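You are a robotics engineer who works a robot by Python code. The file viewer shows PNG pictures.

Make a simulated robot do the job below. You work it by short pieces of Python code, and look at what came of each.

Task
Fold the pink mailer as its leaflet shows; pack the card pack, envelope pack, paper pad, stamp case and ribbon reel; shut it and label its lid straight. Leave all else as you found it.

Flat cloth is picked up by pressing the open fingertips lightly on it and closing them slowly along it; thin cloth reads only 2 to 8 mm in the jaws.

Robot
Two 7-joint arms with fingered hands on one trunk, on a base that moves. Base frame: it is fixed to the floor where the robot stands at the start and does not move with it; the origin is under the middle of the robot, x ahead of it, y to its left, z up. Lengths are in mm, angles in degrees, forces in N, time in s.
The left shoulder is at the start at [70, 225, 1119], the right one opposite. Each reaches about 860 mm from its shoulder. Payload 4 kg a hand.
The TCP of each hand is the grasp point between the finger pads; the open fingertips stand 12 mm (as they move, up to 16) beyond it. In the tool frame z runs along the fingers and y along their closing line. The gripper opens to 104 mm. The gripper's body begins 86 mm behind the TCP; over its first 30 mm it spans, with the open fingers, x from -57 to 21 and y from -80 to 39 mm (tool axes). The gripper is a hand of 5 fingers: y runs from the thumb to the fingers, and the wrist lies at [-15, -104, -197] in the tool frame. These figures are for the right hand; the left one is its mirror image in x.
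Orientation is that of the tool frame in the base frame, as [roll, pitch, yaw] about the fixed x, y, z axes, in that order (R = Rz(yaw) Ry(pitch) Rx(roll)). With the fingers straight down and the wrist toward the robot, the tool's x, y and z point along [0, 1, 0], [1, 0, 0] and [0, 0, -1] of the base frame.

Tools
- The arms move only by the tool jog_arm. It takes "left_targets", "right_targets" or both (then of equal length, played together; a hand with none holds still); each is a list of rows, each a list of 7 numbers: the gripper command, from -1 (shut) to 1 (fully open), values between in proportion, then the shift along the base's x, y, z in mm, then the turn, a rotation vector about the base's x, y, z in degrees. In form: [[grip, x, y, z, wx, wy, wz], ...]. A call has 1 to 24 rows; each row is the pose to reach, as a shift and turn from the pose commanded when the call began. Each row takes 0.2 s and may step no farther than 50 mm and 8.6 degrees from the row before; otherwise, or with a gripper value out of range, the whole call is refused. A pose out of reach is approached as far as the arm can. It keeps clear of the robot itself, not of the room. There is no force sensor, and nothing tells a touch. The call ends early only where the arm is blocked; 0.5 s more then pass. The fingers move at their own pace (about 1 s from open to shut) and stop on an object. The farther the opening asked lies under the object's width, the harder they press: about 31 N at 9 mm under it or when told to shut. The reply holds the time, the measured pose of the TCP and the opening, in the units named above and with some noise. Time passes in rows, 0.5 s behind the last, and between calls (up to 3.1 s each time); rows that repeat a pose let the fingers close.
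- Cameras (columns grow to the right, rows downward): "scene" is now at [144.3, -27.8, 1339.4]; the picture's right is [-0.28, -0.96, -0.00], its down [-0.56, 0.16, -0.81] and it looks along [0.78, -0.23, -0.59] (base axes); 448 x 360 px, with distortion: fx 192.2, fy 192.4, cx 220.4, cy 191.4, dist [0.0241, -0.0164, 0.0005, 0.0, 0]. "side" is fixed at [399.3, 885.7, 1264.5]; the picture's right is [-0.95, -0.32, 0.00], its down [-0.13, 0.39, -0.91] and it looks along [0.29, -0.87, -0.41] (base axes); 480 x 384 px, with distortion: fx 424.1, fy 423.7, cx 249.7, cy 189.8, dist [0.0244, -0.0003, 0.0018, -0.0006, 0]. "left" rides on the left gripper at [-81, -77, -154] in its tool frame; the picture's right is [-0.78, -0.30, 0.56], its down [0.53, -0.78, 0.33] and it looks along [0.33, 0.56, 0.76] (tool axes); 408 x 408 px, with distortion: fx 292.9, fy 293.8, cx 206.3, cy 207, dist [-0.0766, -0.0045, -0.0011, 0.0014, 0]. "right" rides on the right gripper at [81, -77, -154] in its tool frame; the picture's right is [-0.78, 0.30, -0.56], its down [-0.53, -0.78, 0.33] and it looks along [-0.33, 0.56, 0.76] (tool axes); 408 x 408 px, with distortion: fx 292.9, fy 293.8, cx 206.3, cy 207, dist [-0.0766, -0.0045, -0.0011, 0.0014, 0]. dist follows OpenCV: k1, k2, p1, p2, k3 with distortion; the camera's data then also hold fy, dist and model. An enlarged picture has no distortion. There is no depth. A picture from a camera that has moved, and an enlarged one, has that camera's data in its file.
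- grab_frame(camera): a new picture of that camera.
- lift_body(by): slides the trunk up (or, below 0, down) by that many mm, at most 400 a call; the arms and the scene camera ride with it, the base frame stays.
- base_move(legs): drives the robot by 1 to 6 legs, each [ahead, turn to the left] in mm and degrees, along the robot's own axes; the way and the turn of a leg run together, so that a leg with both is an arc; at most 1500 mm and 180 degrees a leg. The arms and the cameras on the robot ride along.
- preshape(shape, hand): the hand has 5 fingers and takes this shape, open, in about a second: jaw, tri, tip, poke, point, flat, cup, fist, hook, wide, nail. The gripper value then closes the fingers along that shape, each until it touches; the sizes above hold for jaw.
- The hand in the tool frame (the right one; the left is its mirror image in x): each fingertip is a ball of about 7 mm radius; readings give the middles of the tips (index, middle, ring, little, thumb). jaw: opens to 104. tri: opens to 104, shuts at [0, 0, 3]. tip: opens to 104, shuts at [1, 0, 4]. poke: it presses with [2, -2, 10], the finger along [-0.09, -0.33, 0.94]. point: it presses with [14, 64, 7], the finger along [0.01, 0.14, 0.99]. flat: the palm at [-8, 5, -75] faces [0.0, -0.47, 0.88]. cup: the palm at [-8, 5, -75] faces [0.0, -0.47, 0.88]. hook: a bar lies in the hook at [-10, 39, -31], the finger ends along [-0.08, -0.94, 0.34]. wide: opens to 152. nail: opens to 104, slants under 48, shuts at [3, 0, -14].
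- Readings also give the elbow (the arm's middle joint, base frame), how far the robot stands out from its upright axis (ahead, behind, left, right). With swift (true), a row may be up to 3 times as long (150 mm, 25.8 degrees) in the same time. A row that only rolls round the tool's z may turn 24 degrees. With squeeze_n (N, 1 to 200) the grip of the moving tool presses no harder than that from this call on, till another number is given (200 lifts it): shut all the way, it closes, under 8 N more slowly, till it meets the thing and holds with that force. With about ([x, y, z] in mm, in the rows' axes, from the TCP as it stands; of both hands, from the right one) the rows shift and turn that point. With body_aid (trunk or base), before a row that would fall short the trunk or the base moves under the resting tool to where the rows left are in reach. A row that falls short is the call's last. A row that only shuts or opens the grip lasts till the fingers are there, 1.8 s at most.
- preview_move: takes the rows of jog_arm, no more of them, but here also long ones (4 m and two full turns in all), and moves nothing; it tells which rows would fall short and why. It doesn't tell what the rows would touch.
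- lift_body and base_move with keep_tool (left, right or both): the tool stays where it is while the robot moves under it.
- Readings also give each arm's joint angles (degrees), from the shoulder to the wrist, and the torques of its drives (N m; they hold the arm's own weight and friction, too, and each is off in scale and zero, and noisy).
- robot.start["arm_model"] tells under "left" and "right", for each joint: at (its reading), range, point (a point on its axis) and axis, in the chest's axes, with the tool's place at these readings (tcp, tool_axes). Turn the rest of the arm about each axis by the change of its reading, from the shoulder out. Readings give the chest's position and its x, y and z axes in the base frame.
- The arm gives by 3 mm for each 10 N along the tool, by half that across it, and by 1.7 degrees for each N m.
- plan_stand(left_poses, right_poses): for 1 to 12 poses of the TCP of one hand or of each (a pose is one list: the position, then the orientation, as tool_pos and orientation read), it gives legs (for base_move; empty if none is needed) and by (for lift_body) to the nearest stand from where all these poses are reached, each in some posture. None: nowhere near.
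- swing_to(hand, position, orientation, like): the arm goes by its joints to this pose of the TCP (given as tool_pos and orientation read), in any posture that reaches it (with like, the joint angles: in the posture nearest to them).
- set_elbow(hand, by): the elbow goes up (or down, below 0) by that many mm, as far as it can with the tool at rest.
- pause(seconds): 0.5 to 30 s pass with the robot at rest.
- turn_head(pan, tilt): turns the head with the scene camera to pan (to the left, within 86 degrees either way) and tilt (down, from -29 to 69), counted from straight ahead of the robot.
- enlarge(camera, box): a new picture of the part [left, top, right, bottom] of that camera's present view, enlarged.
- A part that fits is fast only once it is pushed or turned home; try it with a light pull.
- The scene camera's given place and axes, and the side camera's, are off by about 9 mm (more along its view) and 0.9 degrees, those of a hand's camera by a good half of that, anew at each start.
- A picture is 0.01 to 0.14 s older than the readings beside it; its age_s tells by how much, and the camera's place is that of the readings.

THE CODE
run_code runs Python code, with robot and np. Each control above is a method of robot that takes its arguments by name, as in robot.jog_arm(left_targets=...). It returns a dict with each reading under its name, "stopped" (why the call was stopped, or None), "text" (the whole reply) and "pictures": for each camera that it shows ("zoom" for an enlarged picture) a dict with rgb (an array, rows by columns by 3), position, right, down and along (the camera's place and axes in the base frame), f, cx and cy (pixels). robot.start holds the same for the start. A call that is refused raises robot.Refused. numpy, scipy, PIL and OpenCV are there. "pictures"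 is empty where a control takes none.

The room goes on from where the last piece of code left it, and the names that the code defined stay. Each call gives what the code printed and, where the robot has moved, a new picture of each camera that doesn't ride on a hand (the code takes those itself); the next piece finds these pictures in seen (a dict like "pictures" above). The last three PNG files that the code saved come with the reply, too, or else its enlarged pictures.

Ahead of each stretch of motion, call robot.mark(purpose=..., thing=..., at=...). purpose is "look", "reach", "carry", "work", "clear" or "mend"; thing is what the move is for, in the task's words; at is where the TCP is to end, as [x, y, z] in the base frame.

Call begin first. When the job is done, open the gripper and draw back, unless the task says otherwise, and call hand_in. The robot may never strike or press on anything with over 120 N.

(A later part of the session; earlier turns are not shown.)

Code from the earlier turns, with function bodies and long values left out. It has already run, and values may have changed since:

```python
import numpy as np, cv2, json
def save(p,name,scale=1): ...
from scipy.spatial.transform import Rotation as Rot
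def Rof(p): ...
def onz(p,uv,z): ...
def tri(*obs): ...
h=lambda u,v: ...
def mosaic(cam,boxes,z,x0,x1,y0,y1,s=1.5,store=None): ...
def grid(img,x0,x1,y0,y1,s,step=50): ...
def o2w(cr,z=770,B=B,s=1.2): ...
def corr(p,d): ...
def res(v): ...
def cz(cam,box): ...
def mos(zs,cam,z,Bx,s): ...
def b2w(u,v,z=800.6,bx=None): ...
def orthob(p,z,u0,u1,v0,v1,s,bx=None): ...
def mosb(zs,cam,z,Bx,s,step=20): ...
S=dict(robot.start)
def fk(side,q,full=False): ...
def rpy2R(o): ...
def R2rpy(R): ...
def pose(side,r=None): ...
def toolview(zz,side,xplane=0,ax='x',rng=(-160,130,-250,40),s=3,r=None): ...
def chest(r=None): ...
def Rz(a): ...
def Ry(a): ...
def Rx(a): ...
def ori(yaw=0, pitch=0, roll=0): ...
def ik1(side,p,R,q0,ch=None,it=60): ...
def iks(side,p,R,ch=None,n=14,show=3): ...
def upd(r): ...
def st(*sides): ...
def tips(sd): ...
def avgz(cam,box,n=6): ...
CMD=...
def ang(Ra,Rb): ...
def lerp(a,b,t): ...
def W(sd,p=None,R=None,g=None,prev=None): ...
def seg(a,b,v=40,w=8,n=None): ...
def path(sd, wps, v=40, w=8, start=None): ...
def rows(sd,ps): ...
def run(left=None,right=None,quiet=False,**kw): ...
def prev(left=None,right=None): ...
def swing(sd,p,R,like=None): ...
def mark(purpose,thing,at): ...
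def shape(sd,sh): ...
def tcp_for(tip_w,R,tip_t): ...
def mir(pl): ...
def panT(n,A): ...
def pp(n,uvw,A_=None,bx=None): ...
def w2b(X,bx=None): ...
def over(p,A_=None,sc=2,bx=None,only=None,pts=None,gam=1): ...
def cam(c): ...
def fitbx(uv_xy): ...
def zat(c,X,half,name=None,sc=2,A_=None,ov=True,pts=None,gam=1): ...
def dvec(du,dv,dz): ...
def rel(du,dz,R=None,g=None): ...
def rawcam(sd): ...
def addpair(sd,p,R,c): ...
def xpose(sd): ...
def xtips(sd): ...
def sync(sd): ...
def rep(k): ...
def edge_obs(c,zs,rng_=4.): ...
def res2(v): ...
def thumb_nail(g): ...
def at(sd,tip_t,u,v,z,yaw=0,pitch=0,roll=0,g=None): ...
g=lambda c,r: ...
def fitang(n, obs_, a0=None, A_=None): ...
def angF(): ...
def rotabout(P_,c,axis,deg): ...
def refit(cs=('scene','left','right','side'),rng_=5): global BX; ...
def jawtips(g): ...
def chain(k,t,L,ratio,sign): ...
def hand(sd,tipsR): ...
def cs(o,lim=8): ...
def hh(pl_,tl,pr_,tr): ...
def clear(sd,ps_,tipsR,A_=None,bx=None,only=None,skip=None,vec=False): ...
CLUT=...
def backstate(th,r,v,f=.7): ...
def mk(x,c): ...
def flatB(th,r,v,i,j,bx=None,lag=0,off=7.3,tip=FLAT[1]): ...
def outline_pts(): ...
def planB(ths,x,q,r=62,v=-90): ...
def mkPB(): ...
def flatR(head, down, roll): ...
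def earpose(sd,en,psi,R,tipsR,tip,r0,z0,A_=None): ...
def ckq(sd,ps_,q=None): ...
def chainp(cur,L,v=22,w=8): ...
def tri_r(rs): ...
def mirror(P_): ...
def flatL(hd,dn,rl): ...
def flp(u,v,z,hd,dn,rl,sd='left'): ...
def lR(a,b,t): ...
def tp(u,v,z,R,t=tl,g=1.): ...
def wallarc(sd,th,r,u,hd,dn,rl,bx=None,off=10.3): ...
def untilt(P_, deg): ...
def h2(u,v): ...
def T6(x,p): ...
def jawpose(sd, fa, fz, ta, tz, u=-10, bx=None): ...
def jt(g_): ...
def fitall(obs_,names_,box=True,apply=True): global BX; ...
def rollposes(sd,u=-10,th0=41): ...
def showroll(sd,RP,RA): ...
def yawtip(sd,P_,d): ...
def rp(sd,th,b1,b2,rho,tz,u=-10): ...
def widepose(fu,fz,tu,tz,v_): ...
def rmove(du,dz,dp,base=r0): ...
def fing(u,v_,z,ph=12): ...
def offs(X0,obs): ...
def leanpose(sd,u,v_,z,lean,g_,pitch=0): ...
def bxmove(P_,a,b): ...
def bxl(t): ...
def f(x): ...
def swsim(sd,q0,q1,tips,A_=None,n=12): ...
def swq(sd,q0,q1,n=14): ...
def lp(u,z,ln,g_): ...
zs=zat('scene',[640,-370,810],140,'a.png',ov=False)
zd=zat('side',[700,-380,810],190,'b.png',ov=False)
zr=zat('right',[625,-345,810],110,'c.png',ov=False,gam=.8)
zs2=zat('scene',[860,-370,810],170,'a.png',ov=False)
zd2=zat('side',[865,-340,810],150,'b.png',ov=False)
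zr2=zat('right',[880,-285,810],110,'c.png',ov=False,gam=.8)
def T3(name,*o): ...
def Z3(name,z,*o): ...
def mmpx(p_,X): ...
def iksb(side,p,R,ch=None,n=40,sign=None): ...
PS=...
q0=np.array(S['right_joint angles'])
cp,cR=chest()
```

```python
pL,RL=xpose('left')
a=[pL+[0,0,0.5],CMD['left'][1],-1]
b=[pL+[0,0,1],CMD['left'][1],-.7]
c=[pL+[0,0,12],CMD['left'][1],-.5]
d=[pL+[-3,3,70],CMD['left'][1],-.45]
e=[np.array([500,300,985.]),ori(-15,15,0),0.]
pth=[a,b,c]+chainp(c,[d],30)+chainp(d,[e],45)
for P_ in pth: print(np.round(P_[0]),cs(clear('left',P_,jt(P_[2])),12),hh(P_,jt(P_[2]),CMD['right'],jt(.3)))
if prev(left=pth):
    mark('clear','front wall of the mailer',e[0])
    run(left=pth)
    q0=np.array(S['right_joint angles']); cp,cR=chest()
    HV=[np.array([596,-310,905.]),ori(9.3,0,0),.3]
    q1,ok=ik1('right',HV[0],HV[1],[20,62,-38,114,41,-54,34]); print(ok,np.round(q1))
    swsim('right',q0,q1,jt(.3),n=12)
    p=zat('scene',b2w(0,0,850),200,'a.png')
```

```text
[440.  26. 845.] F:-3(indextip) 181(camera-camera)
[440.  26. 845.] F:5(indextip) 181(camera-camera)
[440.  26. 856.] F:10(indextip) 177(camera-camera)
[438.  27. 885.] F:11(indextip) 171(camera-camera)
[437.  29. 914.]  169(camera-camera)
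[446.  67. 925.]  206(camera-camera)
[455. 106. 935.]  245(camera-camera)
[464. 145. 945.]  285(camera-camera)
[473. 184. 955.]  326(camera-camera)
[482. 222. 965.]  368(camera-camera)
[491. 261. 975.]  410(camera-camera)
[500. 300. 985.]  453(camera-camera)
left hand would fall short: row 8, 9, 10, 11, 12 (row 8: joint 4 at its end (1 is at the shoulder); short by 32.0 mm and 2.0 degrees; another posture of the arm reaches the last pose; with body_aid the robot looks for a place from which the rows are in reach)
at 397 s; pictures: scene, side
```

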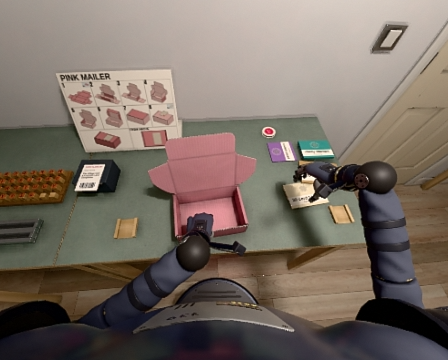

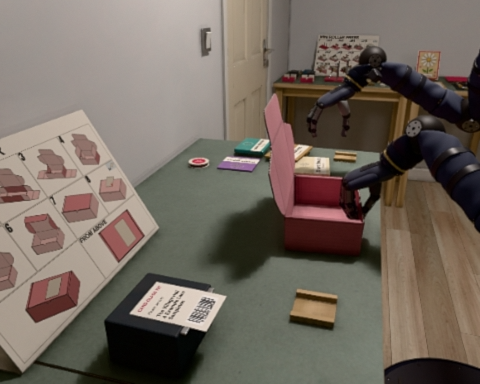

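```python
d2=[np.array([478,150,912.]),ori(-3,0,0),-.4]
e=[np.array([555,335,940.]),ori(0,3,0),-.2]
pth=[a,b,c]+chainp(c,[d],30)+chainp(d,[d2,e],45)
for P_ in pth[4:]: print(np.round(P_[0]),cs(clear('left',P_,jt(P_[2])),40))
if prev(left=pth):
    mark('clear','front wall of the mailer',e[0])
    run(left=pth)
    q0=np.array(S['right_joint angles']); cp,cR=chest()
    HV=[np.array([596,-310,905.]),ori(9.3,0,0),.3]
    q1,ok=ik1('right',HV[0],HV[1],[20,62,-38,114,41,-54,34]); print(ok,np.round(q1))
    swsim('right',q0,q1,jt(.3),n=12)
    p=zat('scene',b2w(0,0,850),200,'a.png')
```

```text
[437.  29. 914.] F:28(indextip)
[450.  69. 914.] F:24(thumbtip) sL:37(ringtip) iL:37(ringtip)
[464. 110. 913.] F:26(thumbtip) eFL:28(thumbtip) oL:24(middletip) sL:21(middletip) iL:22(middletip)
[478. 150. 912.] eFL:33(thumbtip) eBL:35(indextip) oL:21(indextip) sL:20(indextip) iL:23(indextip)
[493. 187. 918.] fL:39(ring)
[509. 224. 923.] fL:34(index)
[524. 261. 929.] 
[540. 298. 934.] 
[555. 335. 940.] 
every row is in reach
left t 401.8 pos [556.6  333.49 939.84] err(box) [ 1.35 -1.74 -0.16] rot err [ 0.01  0.07 -0.51] gap 41.7 q [-10.  52.   0. 126.  33. -67.  30.]
True [ 19.  63. -38. 114.  40. -54.  35.]
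0.00 [ 558. -289.  932.] el [ 192. -383.  988.] 
0.08 [ 578. -231.  961.] el [ 200. -396.  997.] fR:65(indextip)
0.17 [ 588. -182. 1000.] el [ 207. -410. 1006.] fR:31(middletip)
0.25 [ 593. -147. 1044.] el [ 214. -422. 1016.] tuck:67(middletip) fR:64(middletip)
0.33 [ 601. -129. 1088.] el [ 220. -435. 1027.] 
0.42 [ 615. -129. 1123.] el [ 226. -447. 1038.] 
0.50 [ 638. -143. 1143.] el [ 230. -458. 1051.] 
0.58 [ 664. -167. 1142.] el [ 234. -469. 1063.] 
0.67 [ 687. -198. 1117.] el [ 237. -480. 1077.] 
0.75 [ 698. -230. 1071.] el [ 239. -490. 1090.] 
0.83 [ 688. -260. 1013.] el [ 240. -499. 1104.] 
0.92 [ 654. -287.  953.] el [ 241. -508. 1119.] 
1.00 [ 596. -310.  905.] el [ 240. -516. 1134.]
at 402 s; pictures: scene, side, a.png
```

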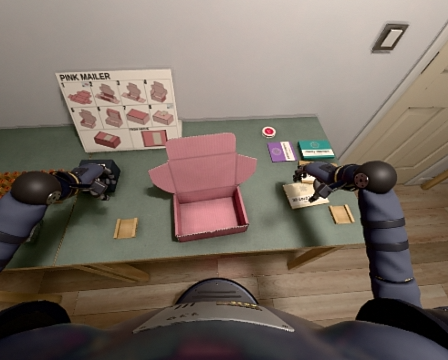

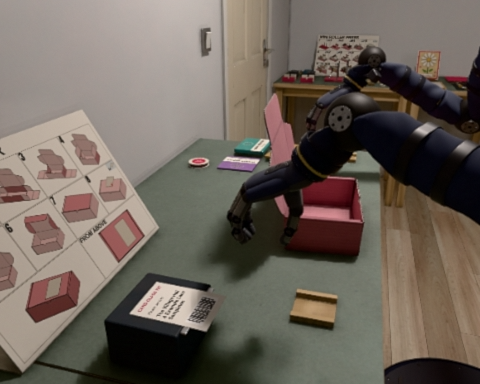

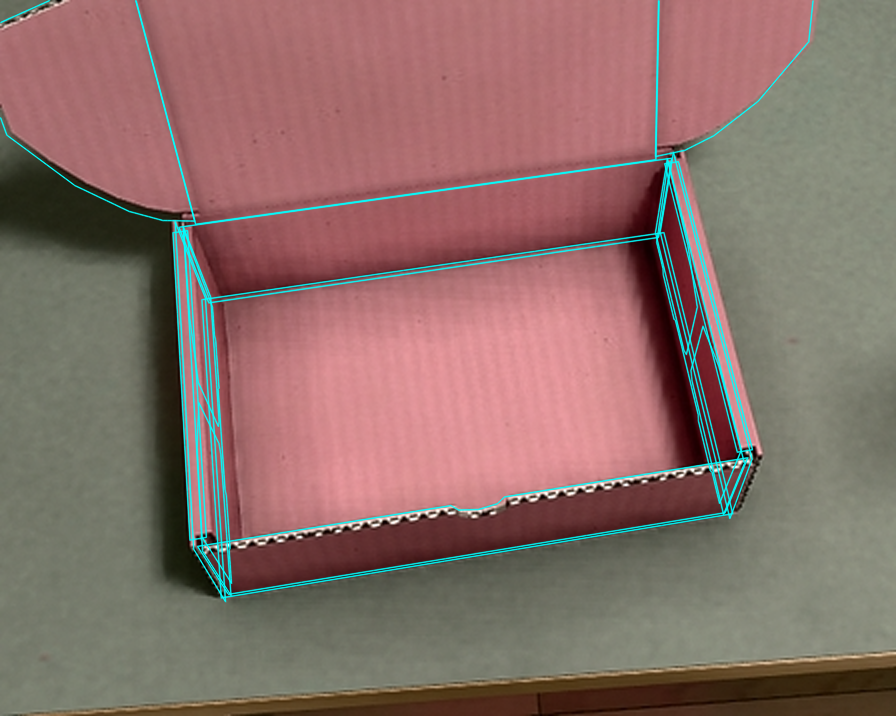

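```python
def nullpath(sd,P_,q,dirn=1,n=60,step=5,ch=None):
    cp,cR=ch or chest(); out=[]; q=np.array(q,float); last=None
    for k in range(n):
        t,T,pts,axs=fk(sd,q,True); J=np.r_[np.cross(axs,t-pts).T/300,axs.T]; nv=np.linalg.svd(J)[2][-1]
        if last is None:
            dz=fk(sd,q+nv,True)[2][3][2]-pts[3][2]; nv=nv*np.sign(dz)*dirn
        else: nv=nv*np.sign(nv@last)
        last=nv; q2,ok=ik1(sd,P_[0],P_[1],q+nv*step,ch)
        if not ok or np.abs(q2-q).max()<.3: break
        q=q2; out.append((q.copy(),cR@fk(sd,q,True)[2][3]+cp))
    return out
for p_,h_ in (([600,-320,915],40),([610,-335,915],48),([620,-345,910],40)):
    P1=[np.array(p_,float),ori(h_,0,0),.3]
    q=ckq('right',seg(CMD['right'],P1,20,5))[-1]; print(p_,h_,q)
    o=nullpath('right',P1,q[1],1,70,6)
    for q_,el in o[::7]: 
        q2,ok=ik1('right',HV[0],HV[1],np.r_[q_[:4],20,-45,60]); s=swq('right',q_,q2)
        print('   ',np.round(q_),np.round(el),'->',ok,np.round(q2),np.round(s[1:]))
```

```text
[600, -320, 915] 40 (True, array([   9.,   35.,    3.,  104., -123.,   80.,  147.]))
    [   9.   38.    0.  104. -121.   77.  149.] [ 233. -429. 1025.] -> True [ 12.  58. -27. 114.  39. -59.  29.] [594. 905. 158.]
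    [  15.   59.  -23.  104. -108.   56.  160.] [ 238. -505. 1113.] -> True [ 19.  64. -39. 114.  40. -54.  36.] [477. 905. 128.]
    [  35.   70.  -54.  104. -101.   42.  165.] [ 257. -531. 1182.] -> True [ 37.  70. -61. 114.  39. -48.  45.] [383. 905. 104.]
    [ 61.  73. -85. 104. -96.  33. 167.] [ 275. -536. 1224.] -> True [ 60.  72. -89. 114.  38. -43.  55.] [313. 905.  87.]
    [  87.   72. -117.  104.  -90.   25.  167.] [ 294. -534. 1263.] -> True [  84.   70. -117.  114.   35.  -38.   65.] [247. 905.  71.]
    [ 109.   64. -146.  104.  -79.   13.  164.] [ 325. -519. 1312.] -> True [ 100.   65. -138.  114.   30.  -33.   78.] [166. 905.  53.]
[610, -335, 915] 48 (True, array([  13.,   37.,    2.,   97., -117.,   82.,  137.]))
    [  13.   40.   -1.   97. -114.   79.  139.] [ 251. -437. 1036.] -> True [ 11.  58. -27. 114.  39. -59.  29.] [583. 905. 156.]
    [ 20.  59. -26.  97. -99.  59. 145.] [ 252. -505. 1119.] -> True [ 19.  64. -39. 114.  40. -54.  36.] [463. 905. 126.]
    [ 40.  69. -57.  97. -88.  45. 146.] [ 268. -528. 1184.] -> True [ 39.  70. -63. 114.  39. -47.  46.] [362. 905. 101.]
    [ 64.  72. -88.  97. -79.  36. 144.] [ 285. -533. 1227.] -> True [ 62.  72. -92. 114.  38. -42.  56.] [287. 905.  84.]
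    [  89.   70. -119.   97.  -68.   28.  140.] [ 304. -530. 1266.] -> True [  86.   70. -119.  114.   34.  -37.   66.] [214. 905.  67.]
    [ 107.   64. -144.   97.  -47.   19.  126.] [ 330. -517. 1309.] -> True [ 100.   65. -137.  114.   30.  -33.   77.] [135. 905.  52.]
[620, -345, 910] 40 (True, array([  12.,   35.,    3.,   97., -121.,   80.,  143.]))
    [  12.   38.   -0.   97. -119.   77.  145.] [ 249. -431. 1030.] -> True [ 11.  57. -26. 114.  39. -59.  28.] [584. 905. 156.]
    [  19.   58.  -24.   97. -104.   57.  153.] [ 249. -502. 1113.] -> True [ 19.  63. -37. 114.  40. -54.  35.] [466. 905. 126.]
    [ 38.  69. -55.  97. -94.  43. 156.] [ 266. -528. 1180.] -> True [ 37.  70. -62. 114.  39. -48.  46.] [365. 905. 100.]
    [ 63.  72. -87.  97. -87.  33. 156.] [ 283. -533. 1224.] -> True [ 61.  72. -90. 114.  38. -42.  55.] [292. 905.  82.]
    [  87.   70. -118.   97.  -77.   25.  154.] [ 303. -530. 1264.] -> True [  85.   70. -118.  114.   35.  -37.   66.] [220. 905.  65.]
    [ 106.   64. -144.   97.  -57.   15.  142.] [ 330. -517. 1307.] -> True [ 100.   65. -137.  114.   30.  -33.   77.] [141. 905.  48.]
at 402 s; pictures: none, as the robot has not moved
```

```python
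P1=[np.array([618,-342,915.]),ori(45,0,0),1.]
pth=seg(CMD['right'],P1,30,8)
mark('reach','card pack',P1[0])
if prev(right=pth):
    run(right=pth)
    r=upd(robot.set_elbow(hand='right',by=280)); rep('right'); print(S['right_elbow'])
    q0=np.array(S['right_joint angles']); cp,cR=chest()
    HV=[np.array([598,-312,900.]),ori(9.3,0,0),1.]
    for q3 in (0,15,30):
        q1,ok=ik1('right',HV[0],HV[1],np.r_[q0[0]-q3,q0[1],q0[2]+q3,q0[3],25,-40,70]); print(ok,np.round(q1),np.round(swq('right',q0,q1)[1:]))
```

```text
every row is in reach
right t 403.1 pos [ 618.92 -342.98  915.62] err(box) [ 0.75 -1.11  0.62] rot err [0.   0.02 0.17] gap 98.2 q [  14.   34.    4.   96. -120.   84.  138.]
right t 406.3 pos [ 618.75 -341.81  916.13] err(box) [0.77 0.07 1.13] rot err [-0.03 -0.04 -0.16] gap 98.0 q [  85.   70. -115.   96.  -72.   28.  144.]
[303.7, -533.0, 1265.3]
True [  83.   69. -118.  113.   33.  -37.   67.] [215. 900.  66.]
True [  71.   71. -104.  113.   35.  -39.   61.] [231. 900.  70.]
True [ 59.  71. -89. 113.  37. -42.  55.] [249. 900.  74.]
at 406 s; pictures: scene, side
```

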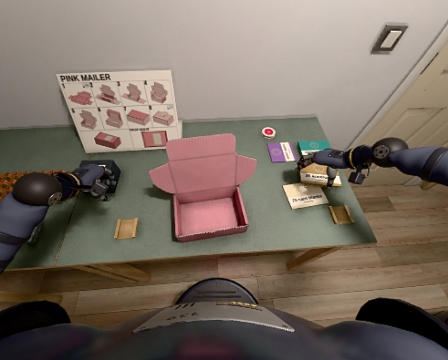

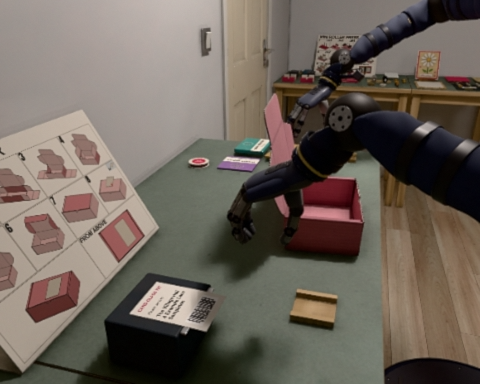

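```python
q1,ok=ik1('right',HV[0],HV[1],[62,71,-93,113,37,-41,56])
swsim('right',q0,q1,jt(1.),n=6)
mark('reach','card pack',HV[0])
def swing(sd,P_,q1):
    r=upd(robot.swing_to(hand=sd,position=[float(x) for x in P_[0]],orientation=[float(x) for x in Rot.from_matrix(P_[1]).as_euler('xyz',degrees=True)],like=[float(x) for x in q1]))
    CMD[sd]=[P_[0].copy(),P_[1].copy(),CMD[sd][2]]; rep(sd); return r
r=swing('right',HV,q1)
shape('right','wide'); print(S['right_fingertips'],S['right_finger_gap'])
zr=cam('right'); save(over(zr,only=[]),'c.png')
zs=zat('scene',[640,-370,810],140,'a.png',ov=False)
zd=zat('side',[600,-320,900],130,'b.png',ov=False)
```

```text
0.00 [ 618. -343.  917.] el [ 304. -532. 1264.] 
0.17 [ 641. -294.  943.] el [ 302. -532. 1257.] 
0.33 [ 664. -273.  966.] el [ 300. -533. 1249.] 
0.50 [ 679. -276.  974.] el [ 297. -533. 1242.] 
0.67 [ 678. -292.  961.] el [ 294. -533. 1236.] 
0.83 [ 651. -307.  933.] el [ 290. -533. 1229.] 
1.00 [ 598. -312.  900.] el [ 286. -534. 1223.] 
right t 409.3 pos [ 597.59 -310.82  900.34] err(box) [-0.22  1.23  0.34] rot err [ 0.03 -0.2  -0.23] gap 98.0 q [ 60.  71. -89. 113.  36. -42.  56.]
[[5.7, 81.4, -12.4], [-10.2, 83.2, -11.7], [-28.0, 78.5, -13.3], [-43.9, 73.2, -32.9], [1.5, -83.7, -14.0]] 150.2
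at 410 s; pictures: scene, side, c.png, a.png, b.png
```

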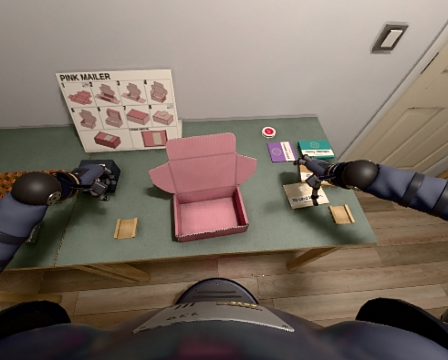

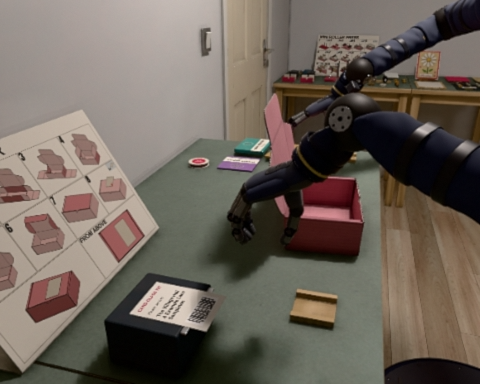

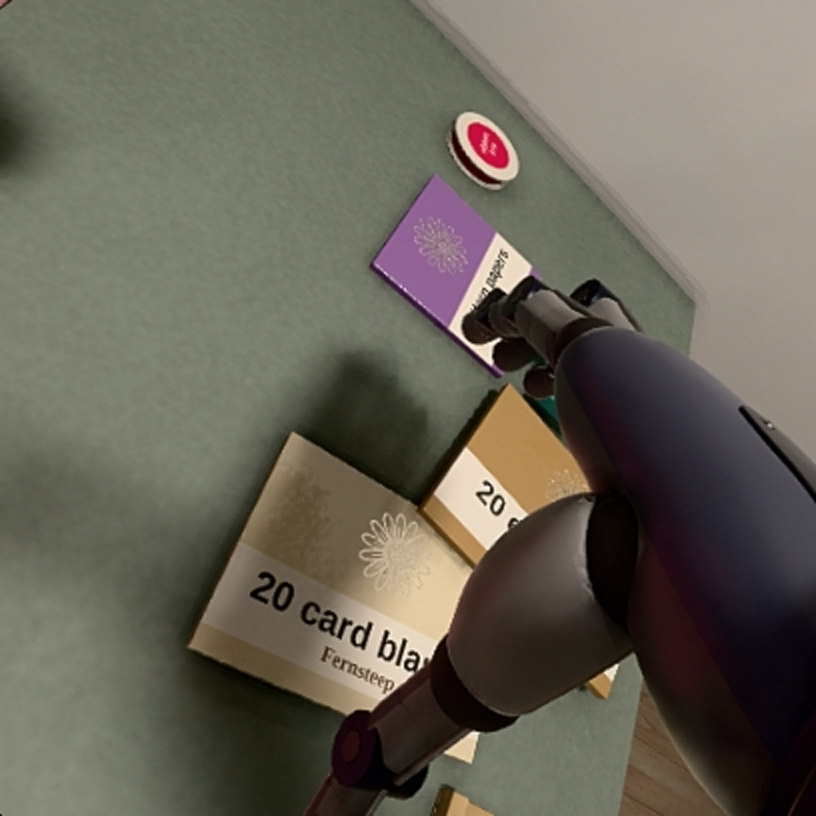

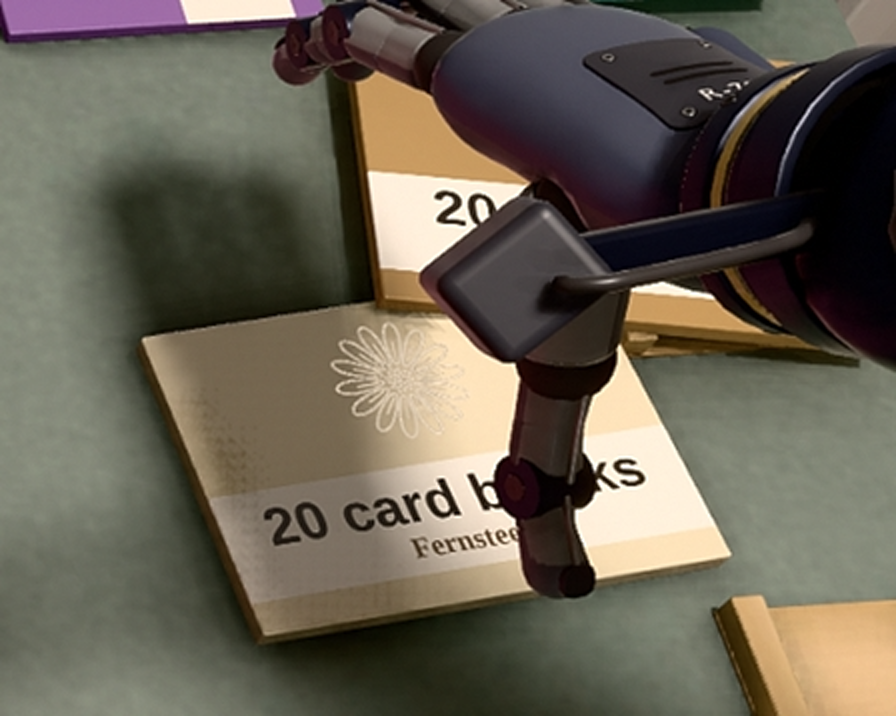

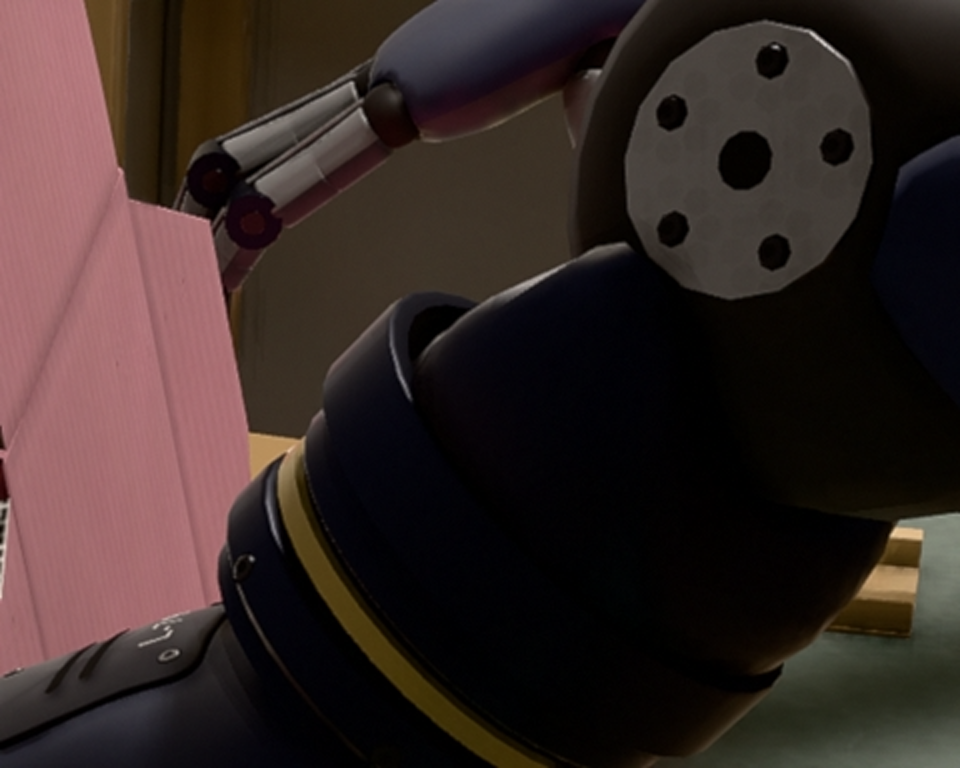

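```python
NL=Z3('NL',808,(zr,(191,648))); FL=Z3('FL',808,(zr,(292,432))); NR=Z3('NR',808,(zr,(472,761))); eNL=Z3('eNL',819,(zr,(422,508))); Z3('eFL',819,(zr,(510,384)))
print(np.linalg.norm(FL-NL),np.linalg.norm(NR-NL),np.degrees(np.arctan2(*(FL-NL)[1::-1])),np.degrees(np.arctan2(*(NR-NL)[1::-1]))+90)
hd=9.2; ex=Rz(hd)@[1,0,0]; ey=Rz(hd)@[0,1,0]
cC=(np.array([611.5,-354.4,808])+ (FL+NR)/2)/2; print(cC,(FL+NR)/2,'env corner along card',(eNL-cC)@ey,(eNL-cC)@ex)
gC=cC+ey*42
P_=[np.r_[gC[:2],838.],ori(hd,0,0),.58]
mark('reach','card pack',P_[0])
run(right=seg(CMD['right'],P_,25))
print(S['right_fingertips'],S['right_finger_gap'])
zr=cam('right'); save(over(zr,only=[]),'c.png')
```

```text
NL [array([ 546.4, -290.8])]
FL [array([ 649.3, -272.6])]
NR [array([ 571.7, -434.5])]
eNL [array([ 656.7, -346.2])]
eFL [array([ 767. , -361.6])]
104.5445640966764 145.83986956771247 10.022038446754948 9.999818230709423
[ 611.01 -353.98  808.  ] [ 610.51 -353.55  808.  ] env corner along card 0.38222479768716755 46.35284392347074
right t 411.4 pos [ 604.75 -311.9   839.09] err(box) [0.55 0.53 1.09] rot err [ 0.03 -0.07  0.06] gap 123.2 q [ 53.  66. -89. 105.  29. -36.  60.]
[[5.3, 62.6, -1.2], [-11.9, 65.8, -1.2], [-26.5, 66.7, -4.5], [-42.6, 64.2, -25.0], [0.5, -64.4, -2.0]] 123.2
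at 411 s; pictures: scene, side, c.png
```

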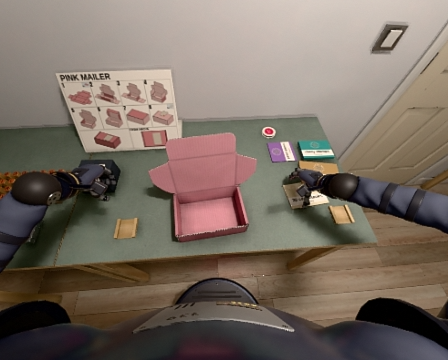

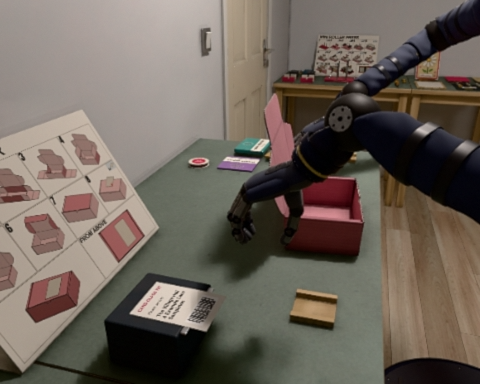

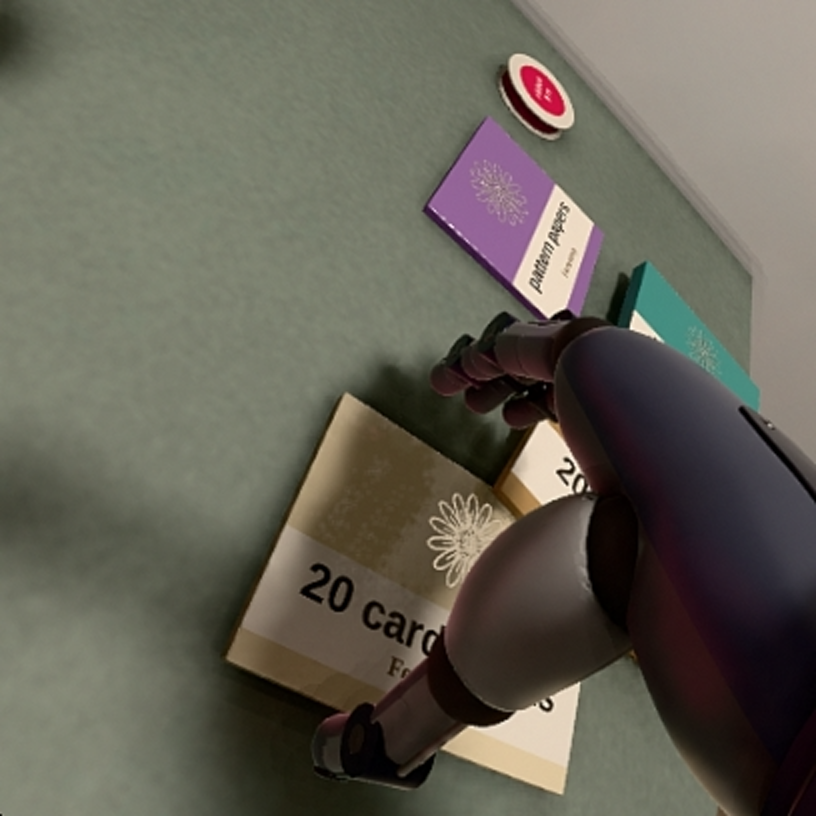

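```python
NL=Z3('NL',808,(zr,(227,659))); FL=Z3('FL',808,(zr,(346,392))); NR=Z3('NR',808,(zr,(563,794)))
print(np.linalg.norm(FL-NL),np.linalg.norm(NR-NL),np.degrees(np.arctan2(*(FL-NL)[1::-1])),np.degrees(np.arctan2(*(NR-NL)[1::-1]))+90,(FL+NR)/2)
cC=(FL+NR)/2; hd=9.8; ex=Rz(hd)@[1,0,0]; ey=Rz(hd)@[0,1,0]
gC=cC+ey*41
Rg=ori(hd,0,4.5); print('tips dz',np.round(np.array(S['right_fingertips'])@Rg.T,1)[:,2])
Pg=[np.r_[gC[:2],809.],Rg,.62]
pth=seg(CMD['right'],[Pg[0]+[0,0,8],Rg,.62],15)+[Pg,Pg,[Pg[0],Rg,-1]]
run(right=pth,squeeze_n=15)
print(S['right_fingertips'],S['right_finger_gap']); print(np.round(xtips('right'),1))
zr=cam('right'); save(over(zr,only=[],gam=.7),'c.png')
zs=zat('scene',[610,-330,810],120,'a.png',ov=False)
```

```text
NL [array([ 546.8, -291. ])]
FL [array([ 650. , -273.5])]
NR [array([ 571.6, -435.4])]
104.7285094340462 146.53111781968275 9.609366960859566 9.764662004996097 [ 610.85 -354.49  808.  ]
tips dz [ 1.6  0.3  2.4 21.6  2. ]
right t 413.8 pos [ 604.8  -312.62  811.59] err(box) [1.15 1.3  2.59] rot err [ 0.09 -0.57 -0.13] gap 106.0 q [ 50.  65. -90.  99.  30. -27.  59.]
[[5.6, 59.0, 1.8], [-11.0, 60.7, 3.1], [-27.5, 58.4, 0.7], [-42.8, 55.0, -18.4], [0.3, -61.3, 1.6]] 106.0
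[[ 662.  -297.1  810.8]
 [ 666.5 -313.   808.2]
 [ 667.  -329.8  809.3]
 [ 666.3 -346.9  827.1]
 [ 544.3 -322.5  809.4]]
at 414 s; pictures: scene, side, c.png, a.png
```

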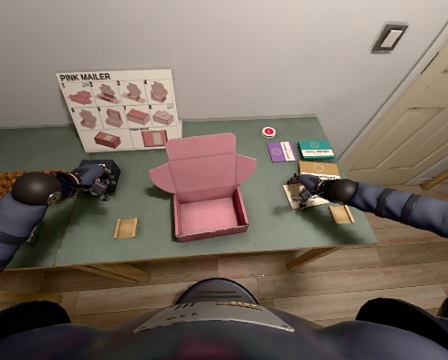

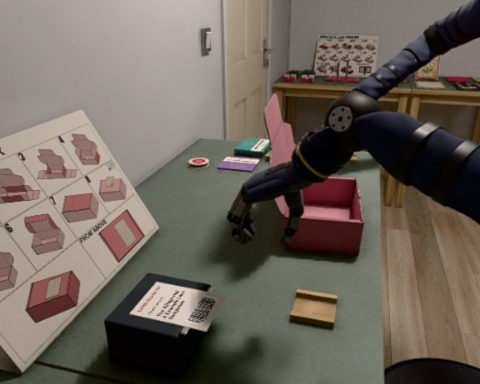

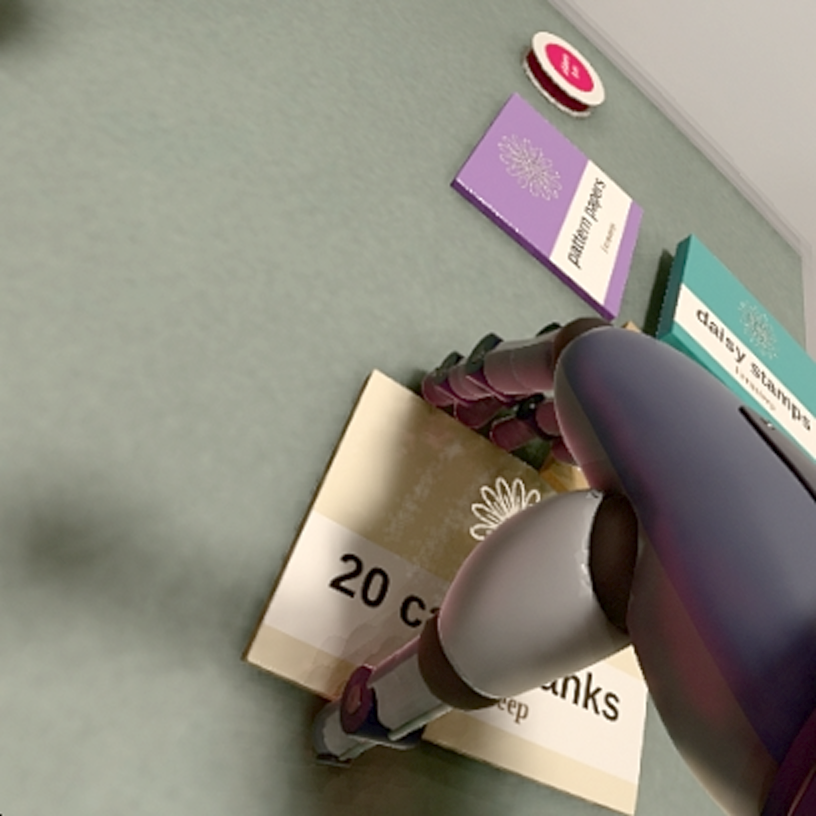

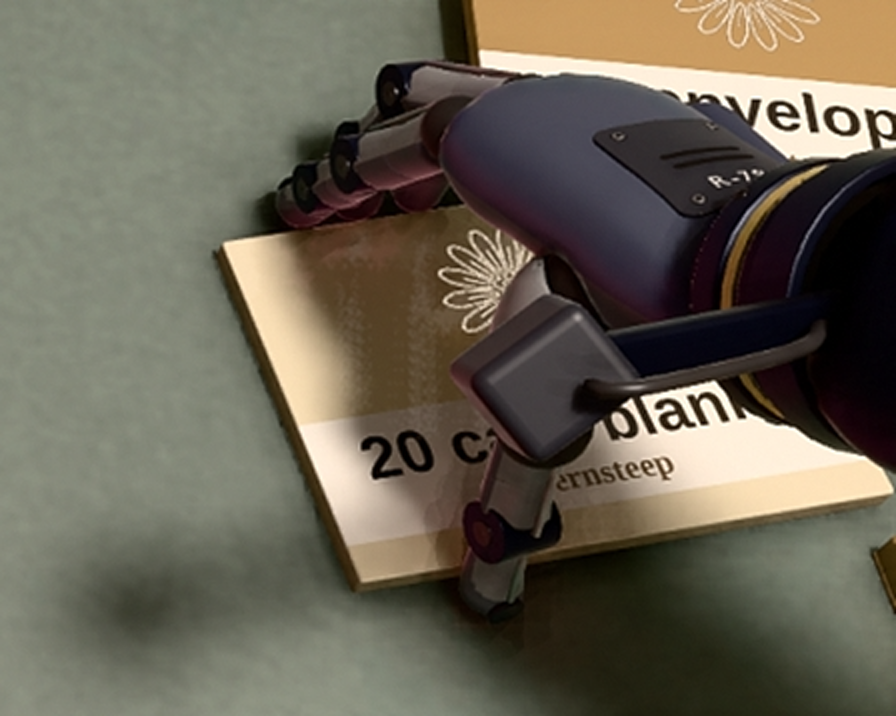

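```python
g0=CMD['right'][0].copy()
wp=[(g0+[0,0,1.5]-ex*4,None,-1),(g0+[0,0,3]-ex*18,None,-1),(g0+[0,0,4]-ex*33,None,-1),(g0+[0,0,12]-ex*40,None,-1),(g0+[0,0,28]-ex*44,None,-1)]
mark('carry','card pack',wp[-1][0])
run(right=path('right',wp,v=40))
print(S['right_fingertips'],S['right_finger_gap'])
zr2=cam('right'); save(over(zr2,only=[],gam=.7),'c.png')
zs=zat('scene',[570,-340,830],140,'a.png',ov=False)
```

```text
right t 415.4 pos [ 559.08 -322.8   838.24] err(box) [-1.6  -0.99  1.24] rot err [ 0.09 -0.1  -0.15] gap 82.0 q [ 47.  73. -87. 110.  27. -30.  62.]
[[5.8, 48.6, 3.9], [-10.9, 47.6, 4.3], [-28.3, 52.5, -0.6], [-42.9, 46.3, -13.0], [0.3, -47.3, 3.1]] 82.0
at 416 s; pictures: scene, side, c.png, a.png
```

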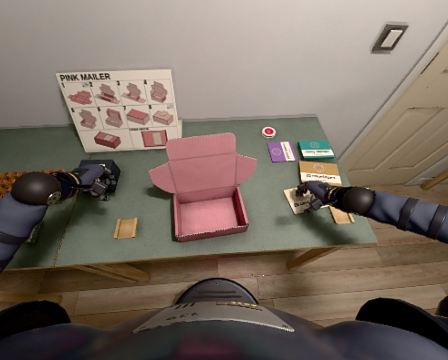

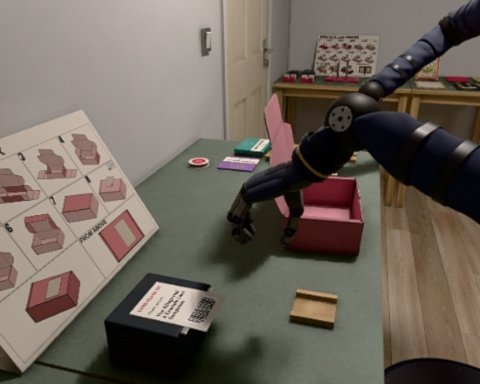

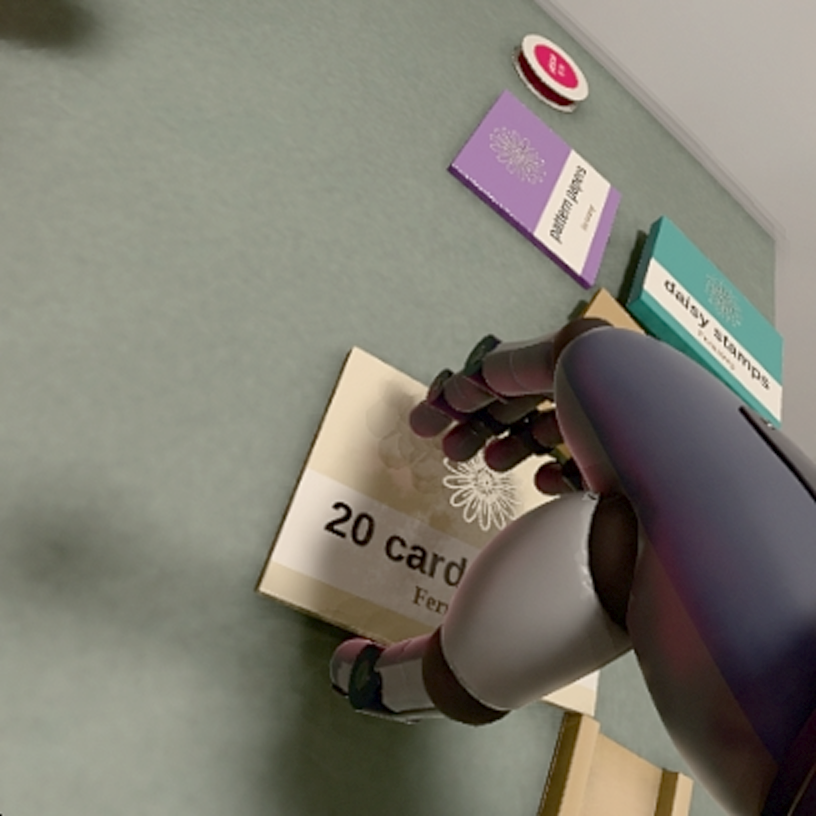

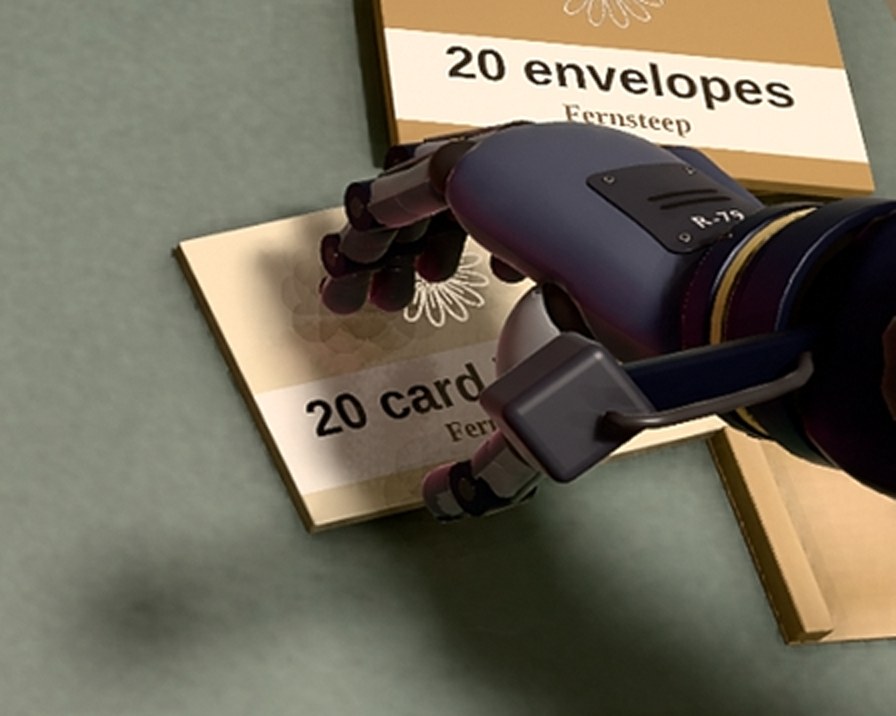

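```python
NL=Z3('NL',808,(zr2,(259,591)),(zs,(313,526))); FL=Z3('FL',808,(zr2,(354,347)),(zs,(178,243))); NR=Z3('NR',808,(zr2,(594,716)))
print(np.linalg.norm(FL-NL),np.linalg.norm(NR-NL),np.degrees(np.arctan2(*(FL-NL)[1::-1])),np.degrees(np.arctan2(*(NR-NL)[1::-1]))+90,(FL+NR)/2)
Z3('rest corner now',812,(zr2,(582,715)))
Z3('rest corner before',812,(zr,(0,0)))
print('rest NL now',onz(zs,h2(792,638),801))
Z3('envNR',819,(zs,(874,190)))
zs3=zat('scene',[525,-472,810],80,'a.png',ov=False)
```

```text
NL [array([ 522.7, -294.2]), array([ 525.8, -294.2])]
FL [array([ 624.9, -270.6]), array([ 628.7, -270.5])]
NR [array([ 556.6, -437.1])]
105.28608573454626 146.52282225546386 12.958273526399596 12.774223786169912 [ 591.73 -353.81  808.  ]
rest corner now [array([ 552.3, -427.5])]
rest corner before [array([665.7, -88.3])]
rest NL now [ 490.05 -437.58  801.  ]
envNR [array([ 641.1, -504.2])]
at 418 s; pictures: a.png
```

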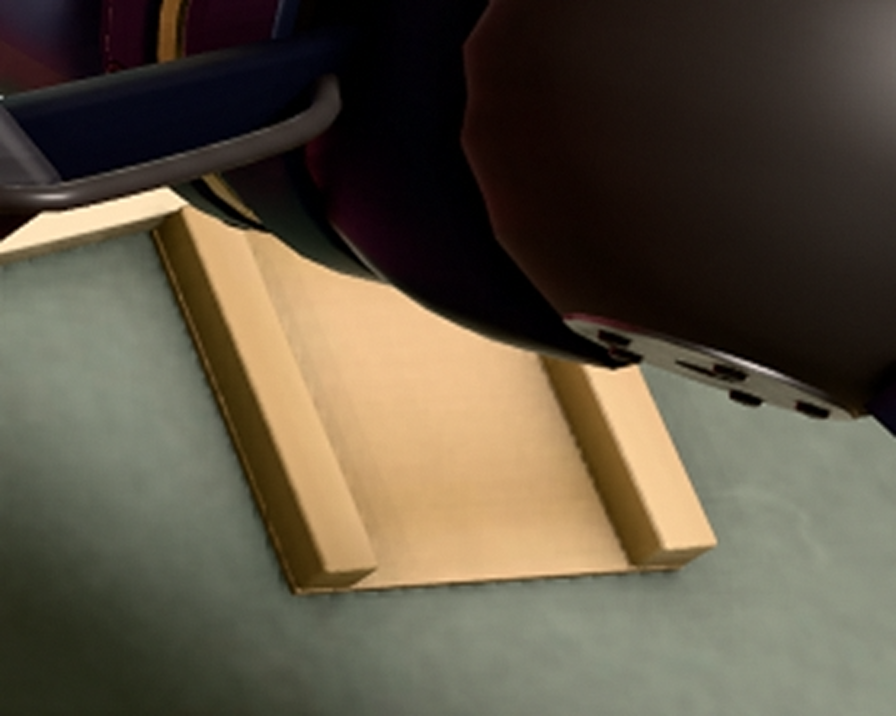

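```python
cC=np.array([592.3,-353.8,808]); hd=12.9; ex=Rz(hd)@[1,0,0]; ey=Rz(hd)@[0,1,0]
Rg=ori(hd,0,2)
a0=np.r_[(cC+ey*9)[:2],0]; dr=np.array([-8,82,0.])
wp=[(a0+[0,0,829],Rg,-.12,25),(a0+[0,0,818],Rg,-.12,12),(a0+[0,0,817.5],Rg,-.12),(a0+dr*.1+[0,0,817.5],Rg,-.12),(a0+dr+[0,0,817.5],Rg,-.12,20),(a0+dr+[0,0,830],Rg,.0),(a0+dr+[0,0,838],Rg,.62)]
mark('mend','card pack',wp[-1][0])
run(right=path('right',wp),squeeze_n=200)
print(S['right_fingertips'],S['right_finger_gap'])
zr2=cam('right'); save(over(zr2,only=[],gam=.7),'c.png')
zs=zat('scene',[580,-290,820],140,'a.png',ov=False)
```

```text
right t 421.1 pos [ 582.03 -262.62  836.94] err(box) [-0.19  0.44 -1.06] rot err [-0.07  0.05 -0.16] gap 123.0 q [ 49.  64. -87. 110.  25. -40.  62.]
[[5.6, 67.5, -3.1], [-11.2, 68.7, -1.7], [-27.9, 68.8, -5.4], [-41.2, 59.5, -20.5], [0.2, -68.6, -4.1]] 123.0
at 421 s; pictures: scene, side, c.png, a.png
```

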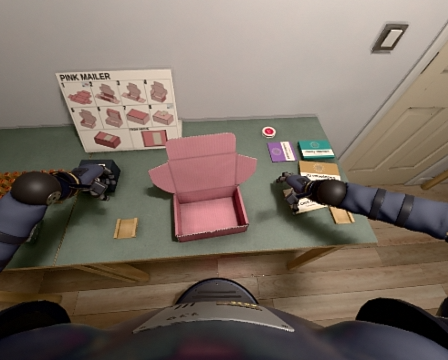

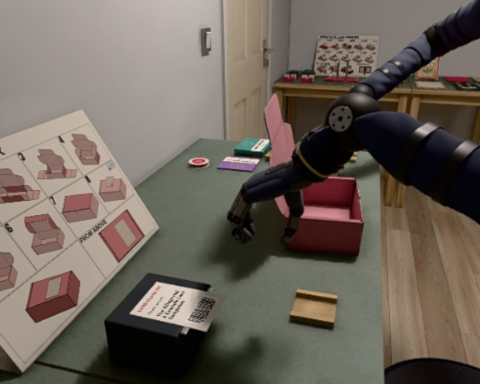

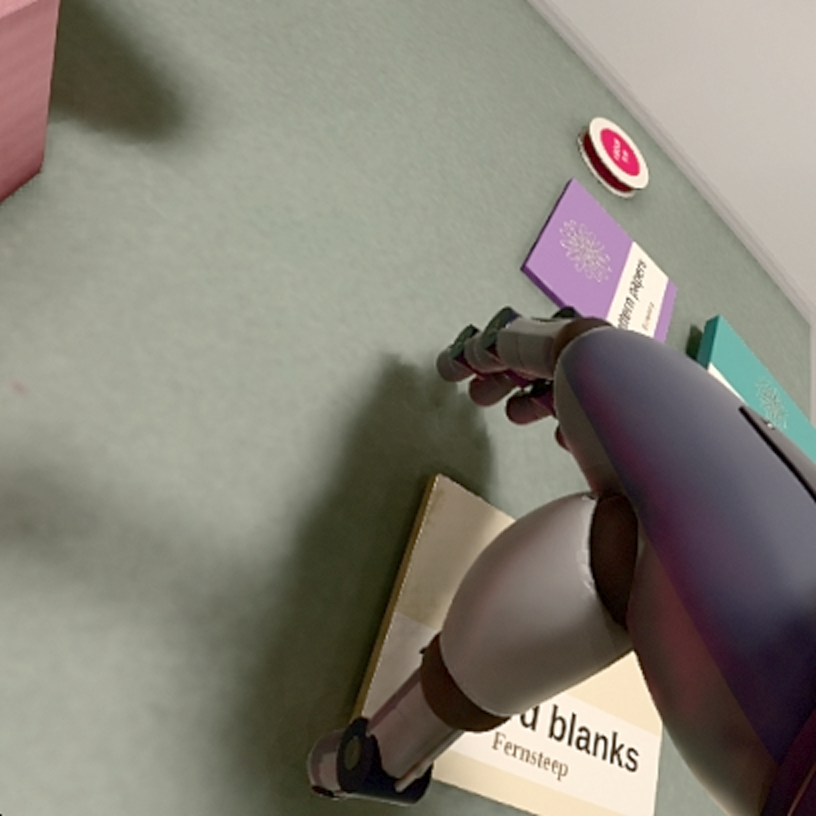

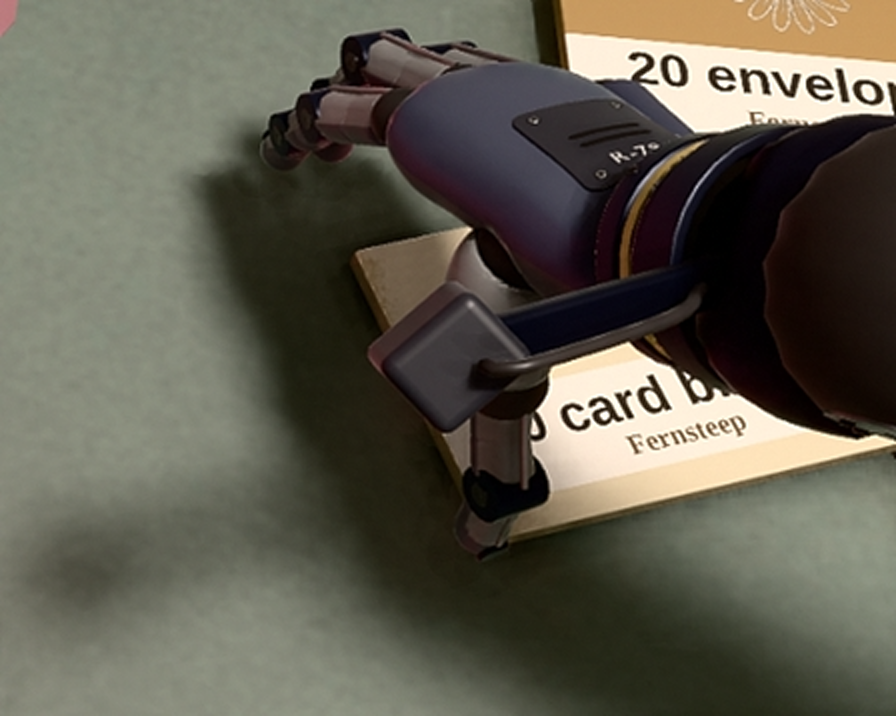

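```python
FL=Z3('FL',808,(zr2,(438,474)),(zs,(356,251)))
a=Z3('near edge',808,(zr2,(440,779)));b=Z3('near edge',808,(zr2,(535,812)));c=Z3('left',808,(zr2,(368,690)));d=Z3('right',808,(zr2,(661,740)))
print(np.degrees(np.arctan2(*(FL-c)[1::-1])))
a=Z3('near',808,(zs,(520,531)));b=Z3('near',808,(zs,(890,447))); print(np.degrees(np.arctan2(*(a-b)[1::-1]))-90)
zd=zat('side',[600,-300,815],90,'b.png',ov=False)
zl=cam('left'); save(over(zl,only=[]),'c.png')
```

```text
FL [array([ 625. , -270.4]), array([ 629.2, -271. ])]
near edge [array([ 532.2, -328.1])]
near edge [array([ 542.4, -371.3])]
left [array([ 541.1, -288.9])]
right [array([ 600.4, -426.3])]
11.988380397558338
near [array([ 528.8, -303.3])]
near [array([ 556.3, -426.4])]
12.607367583732298
at 421 s; pictures: b.png, c.png
```

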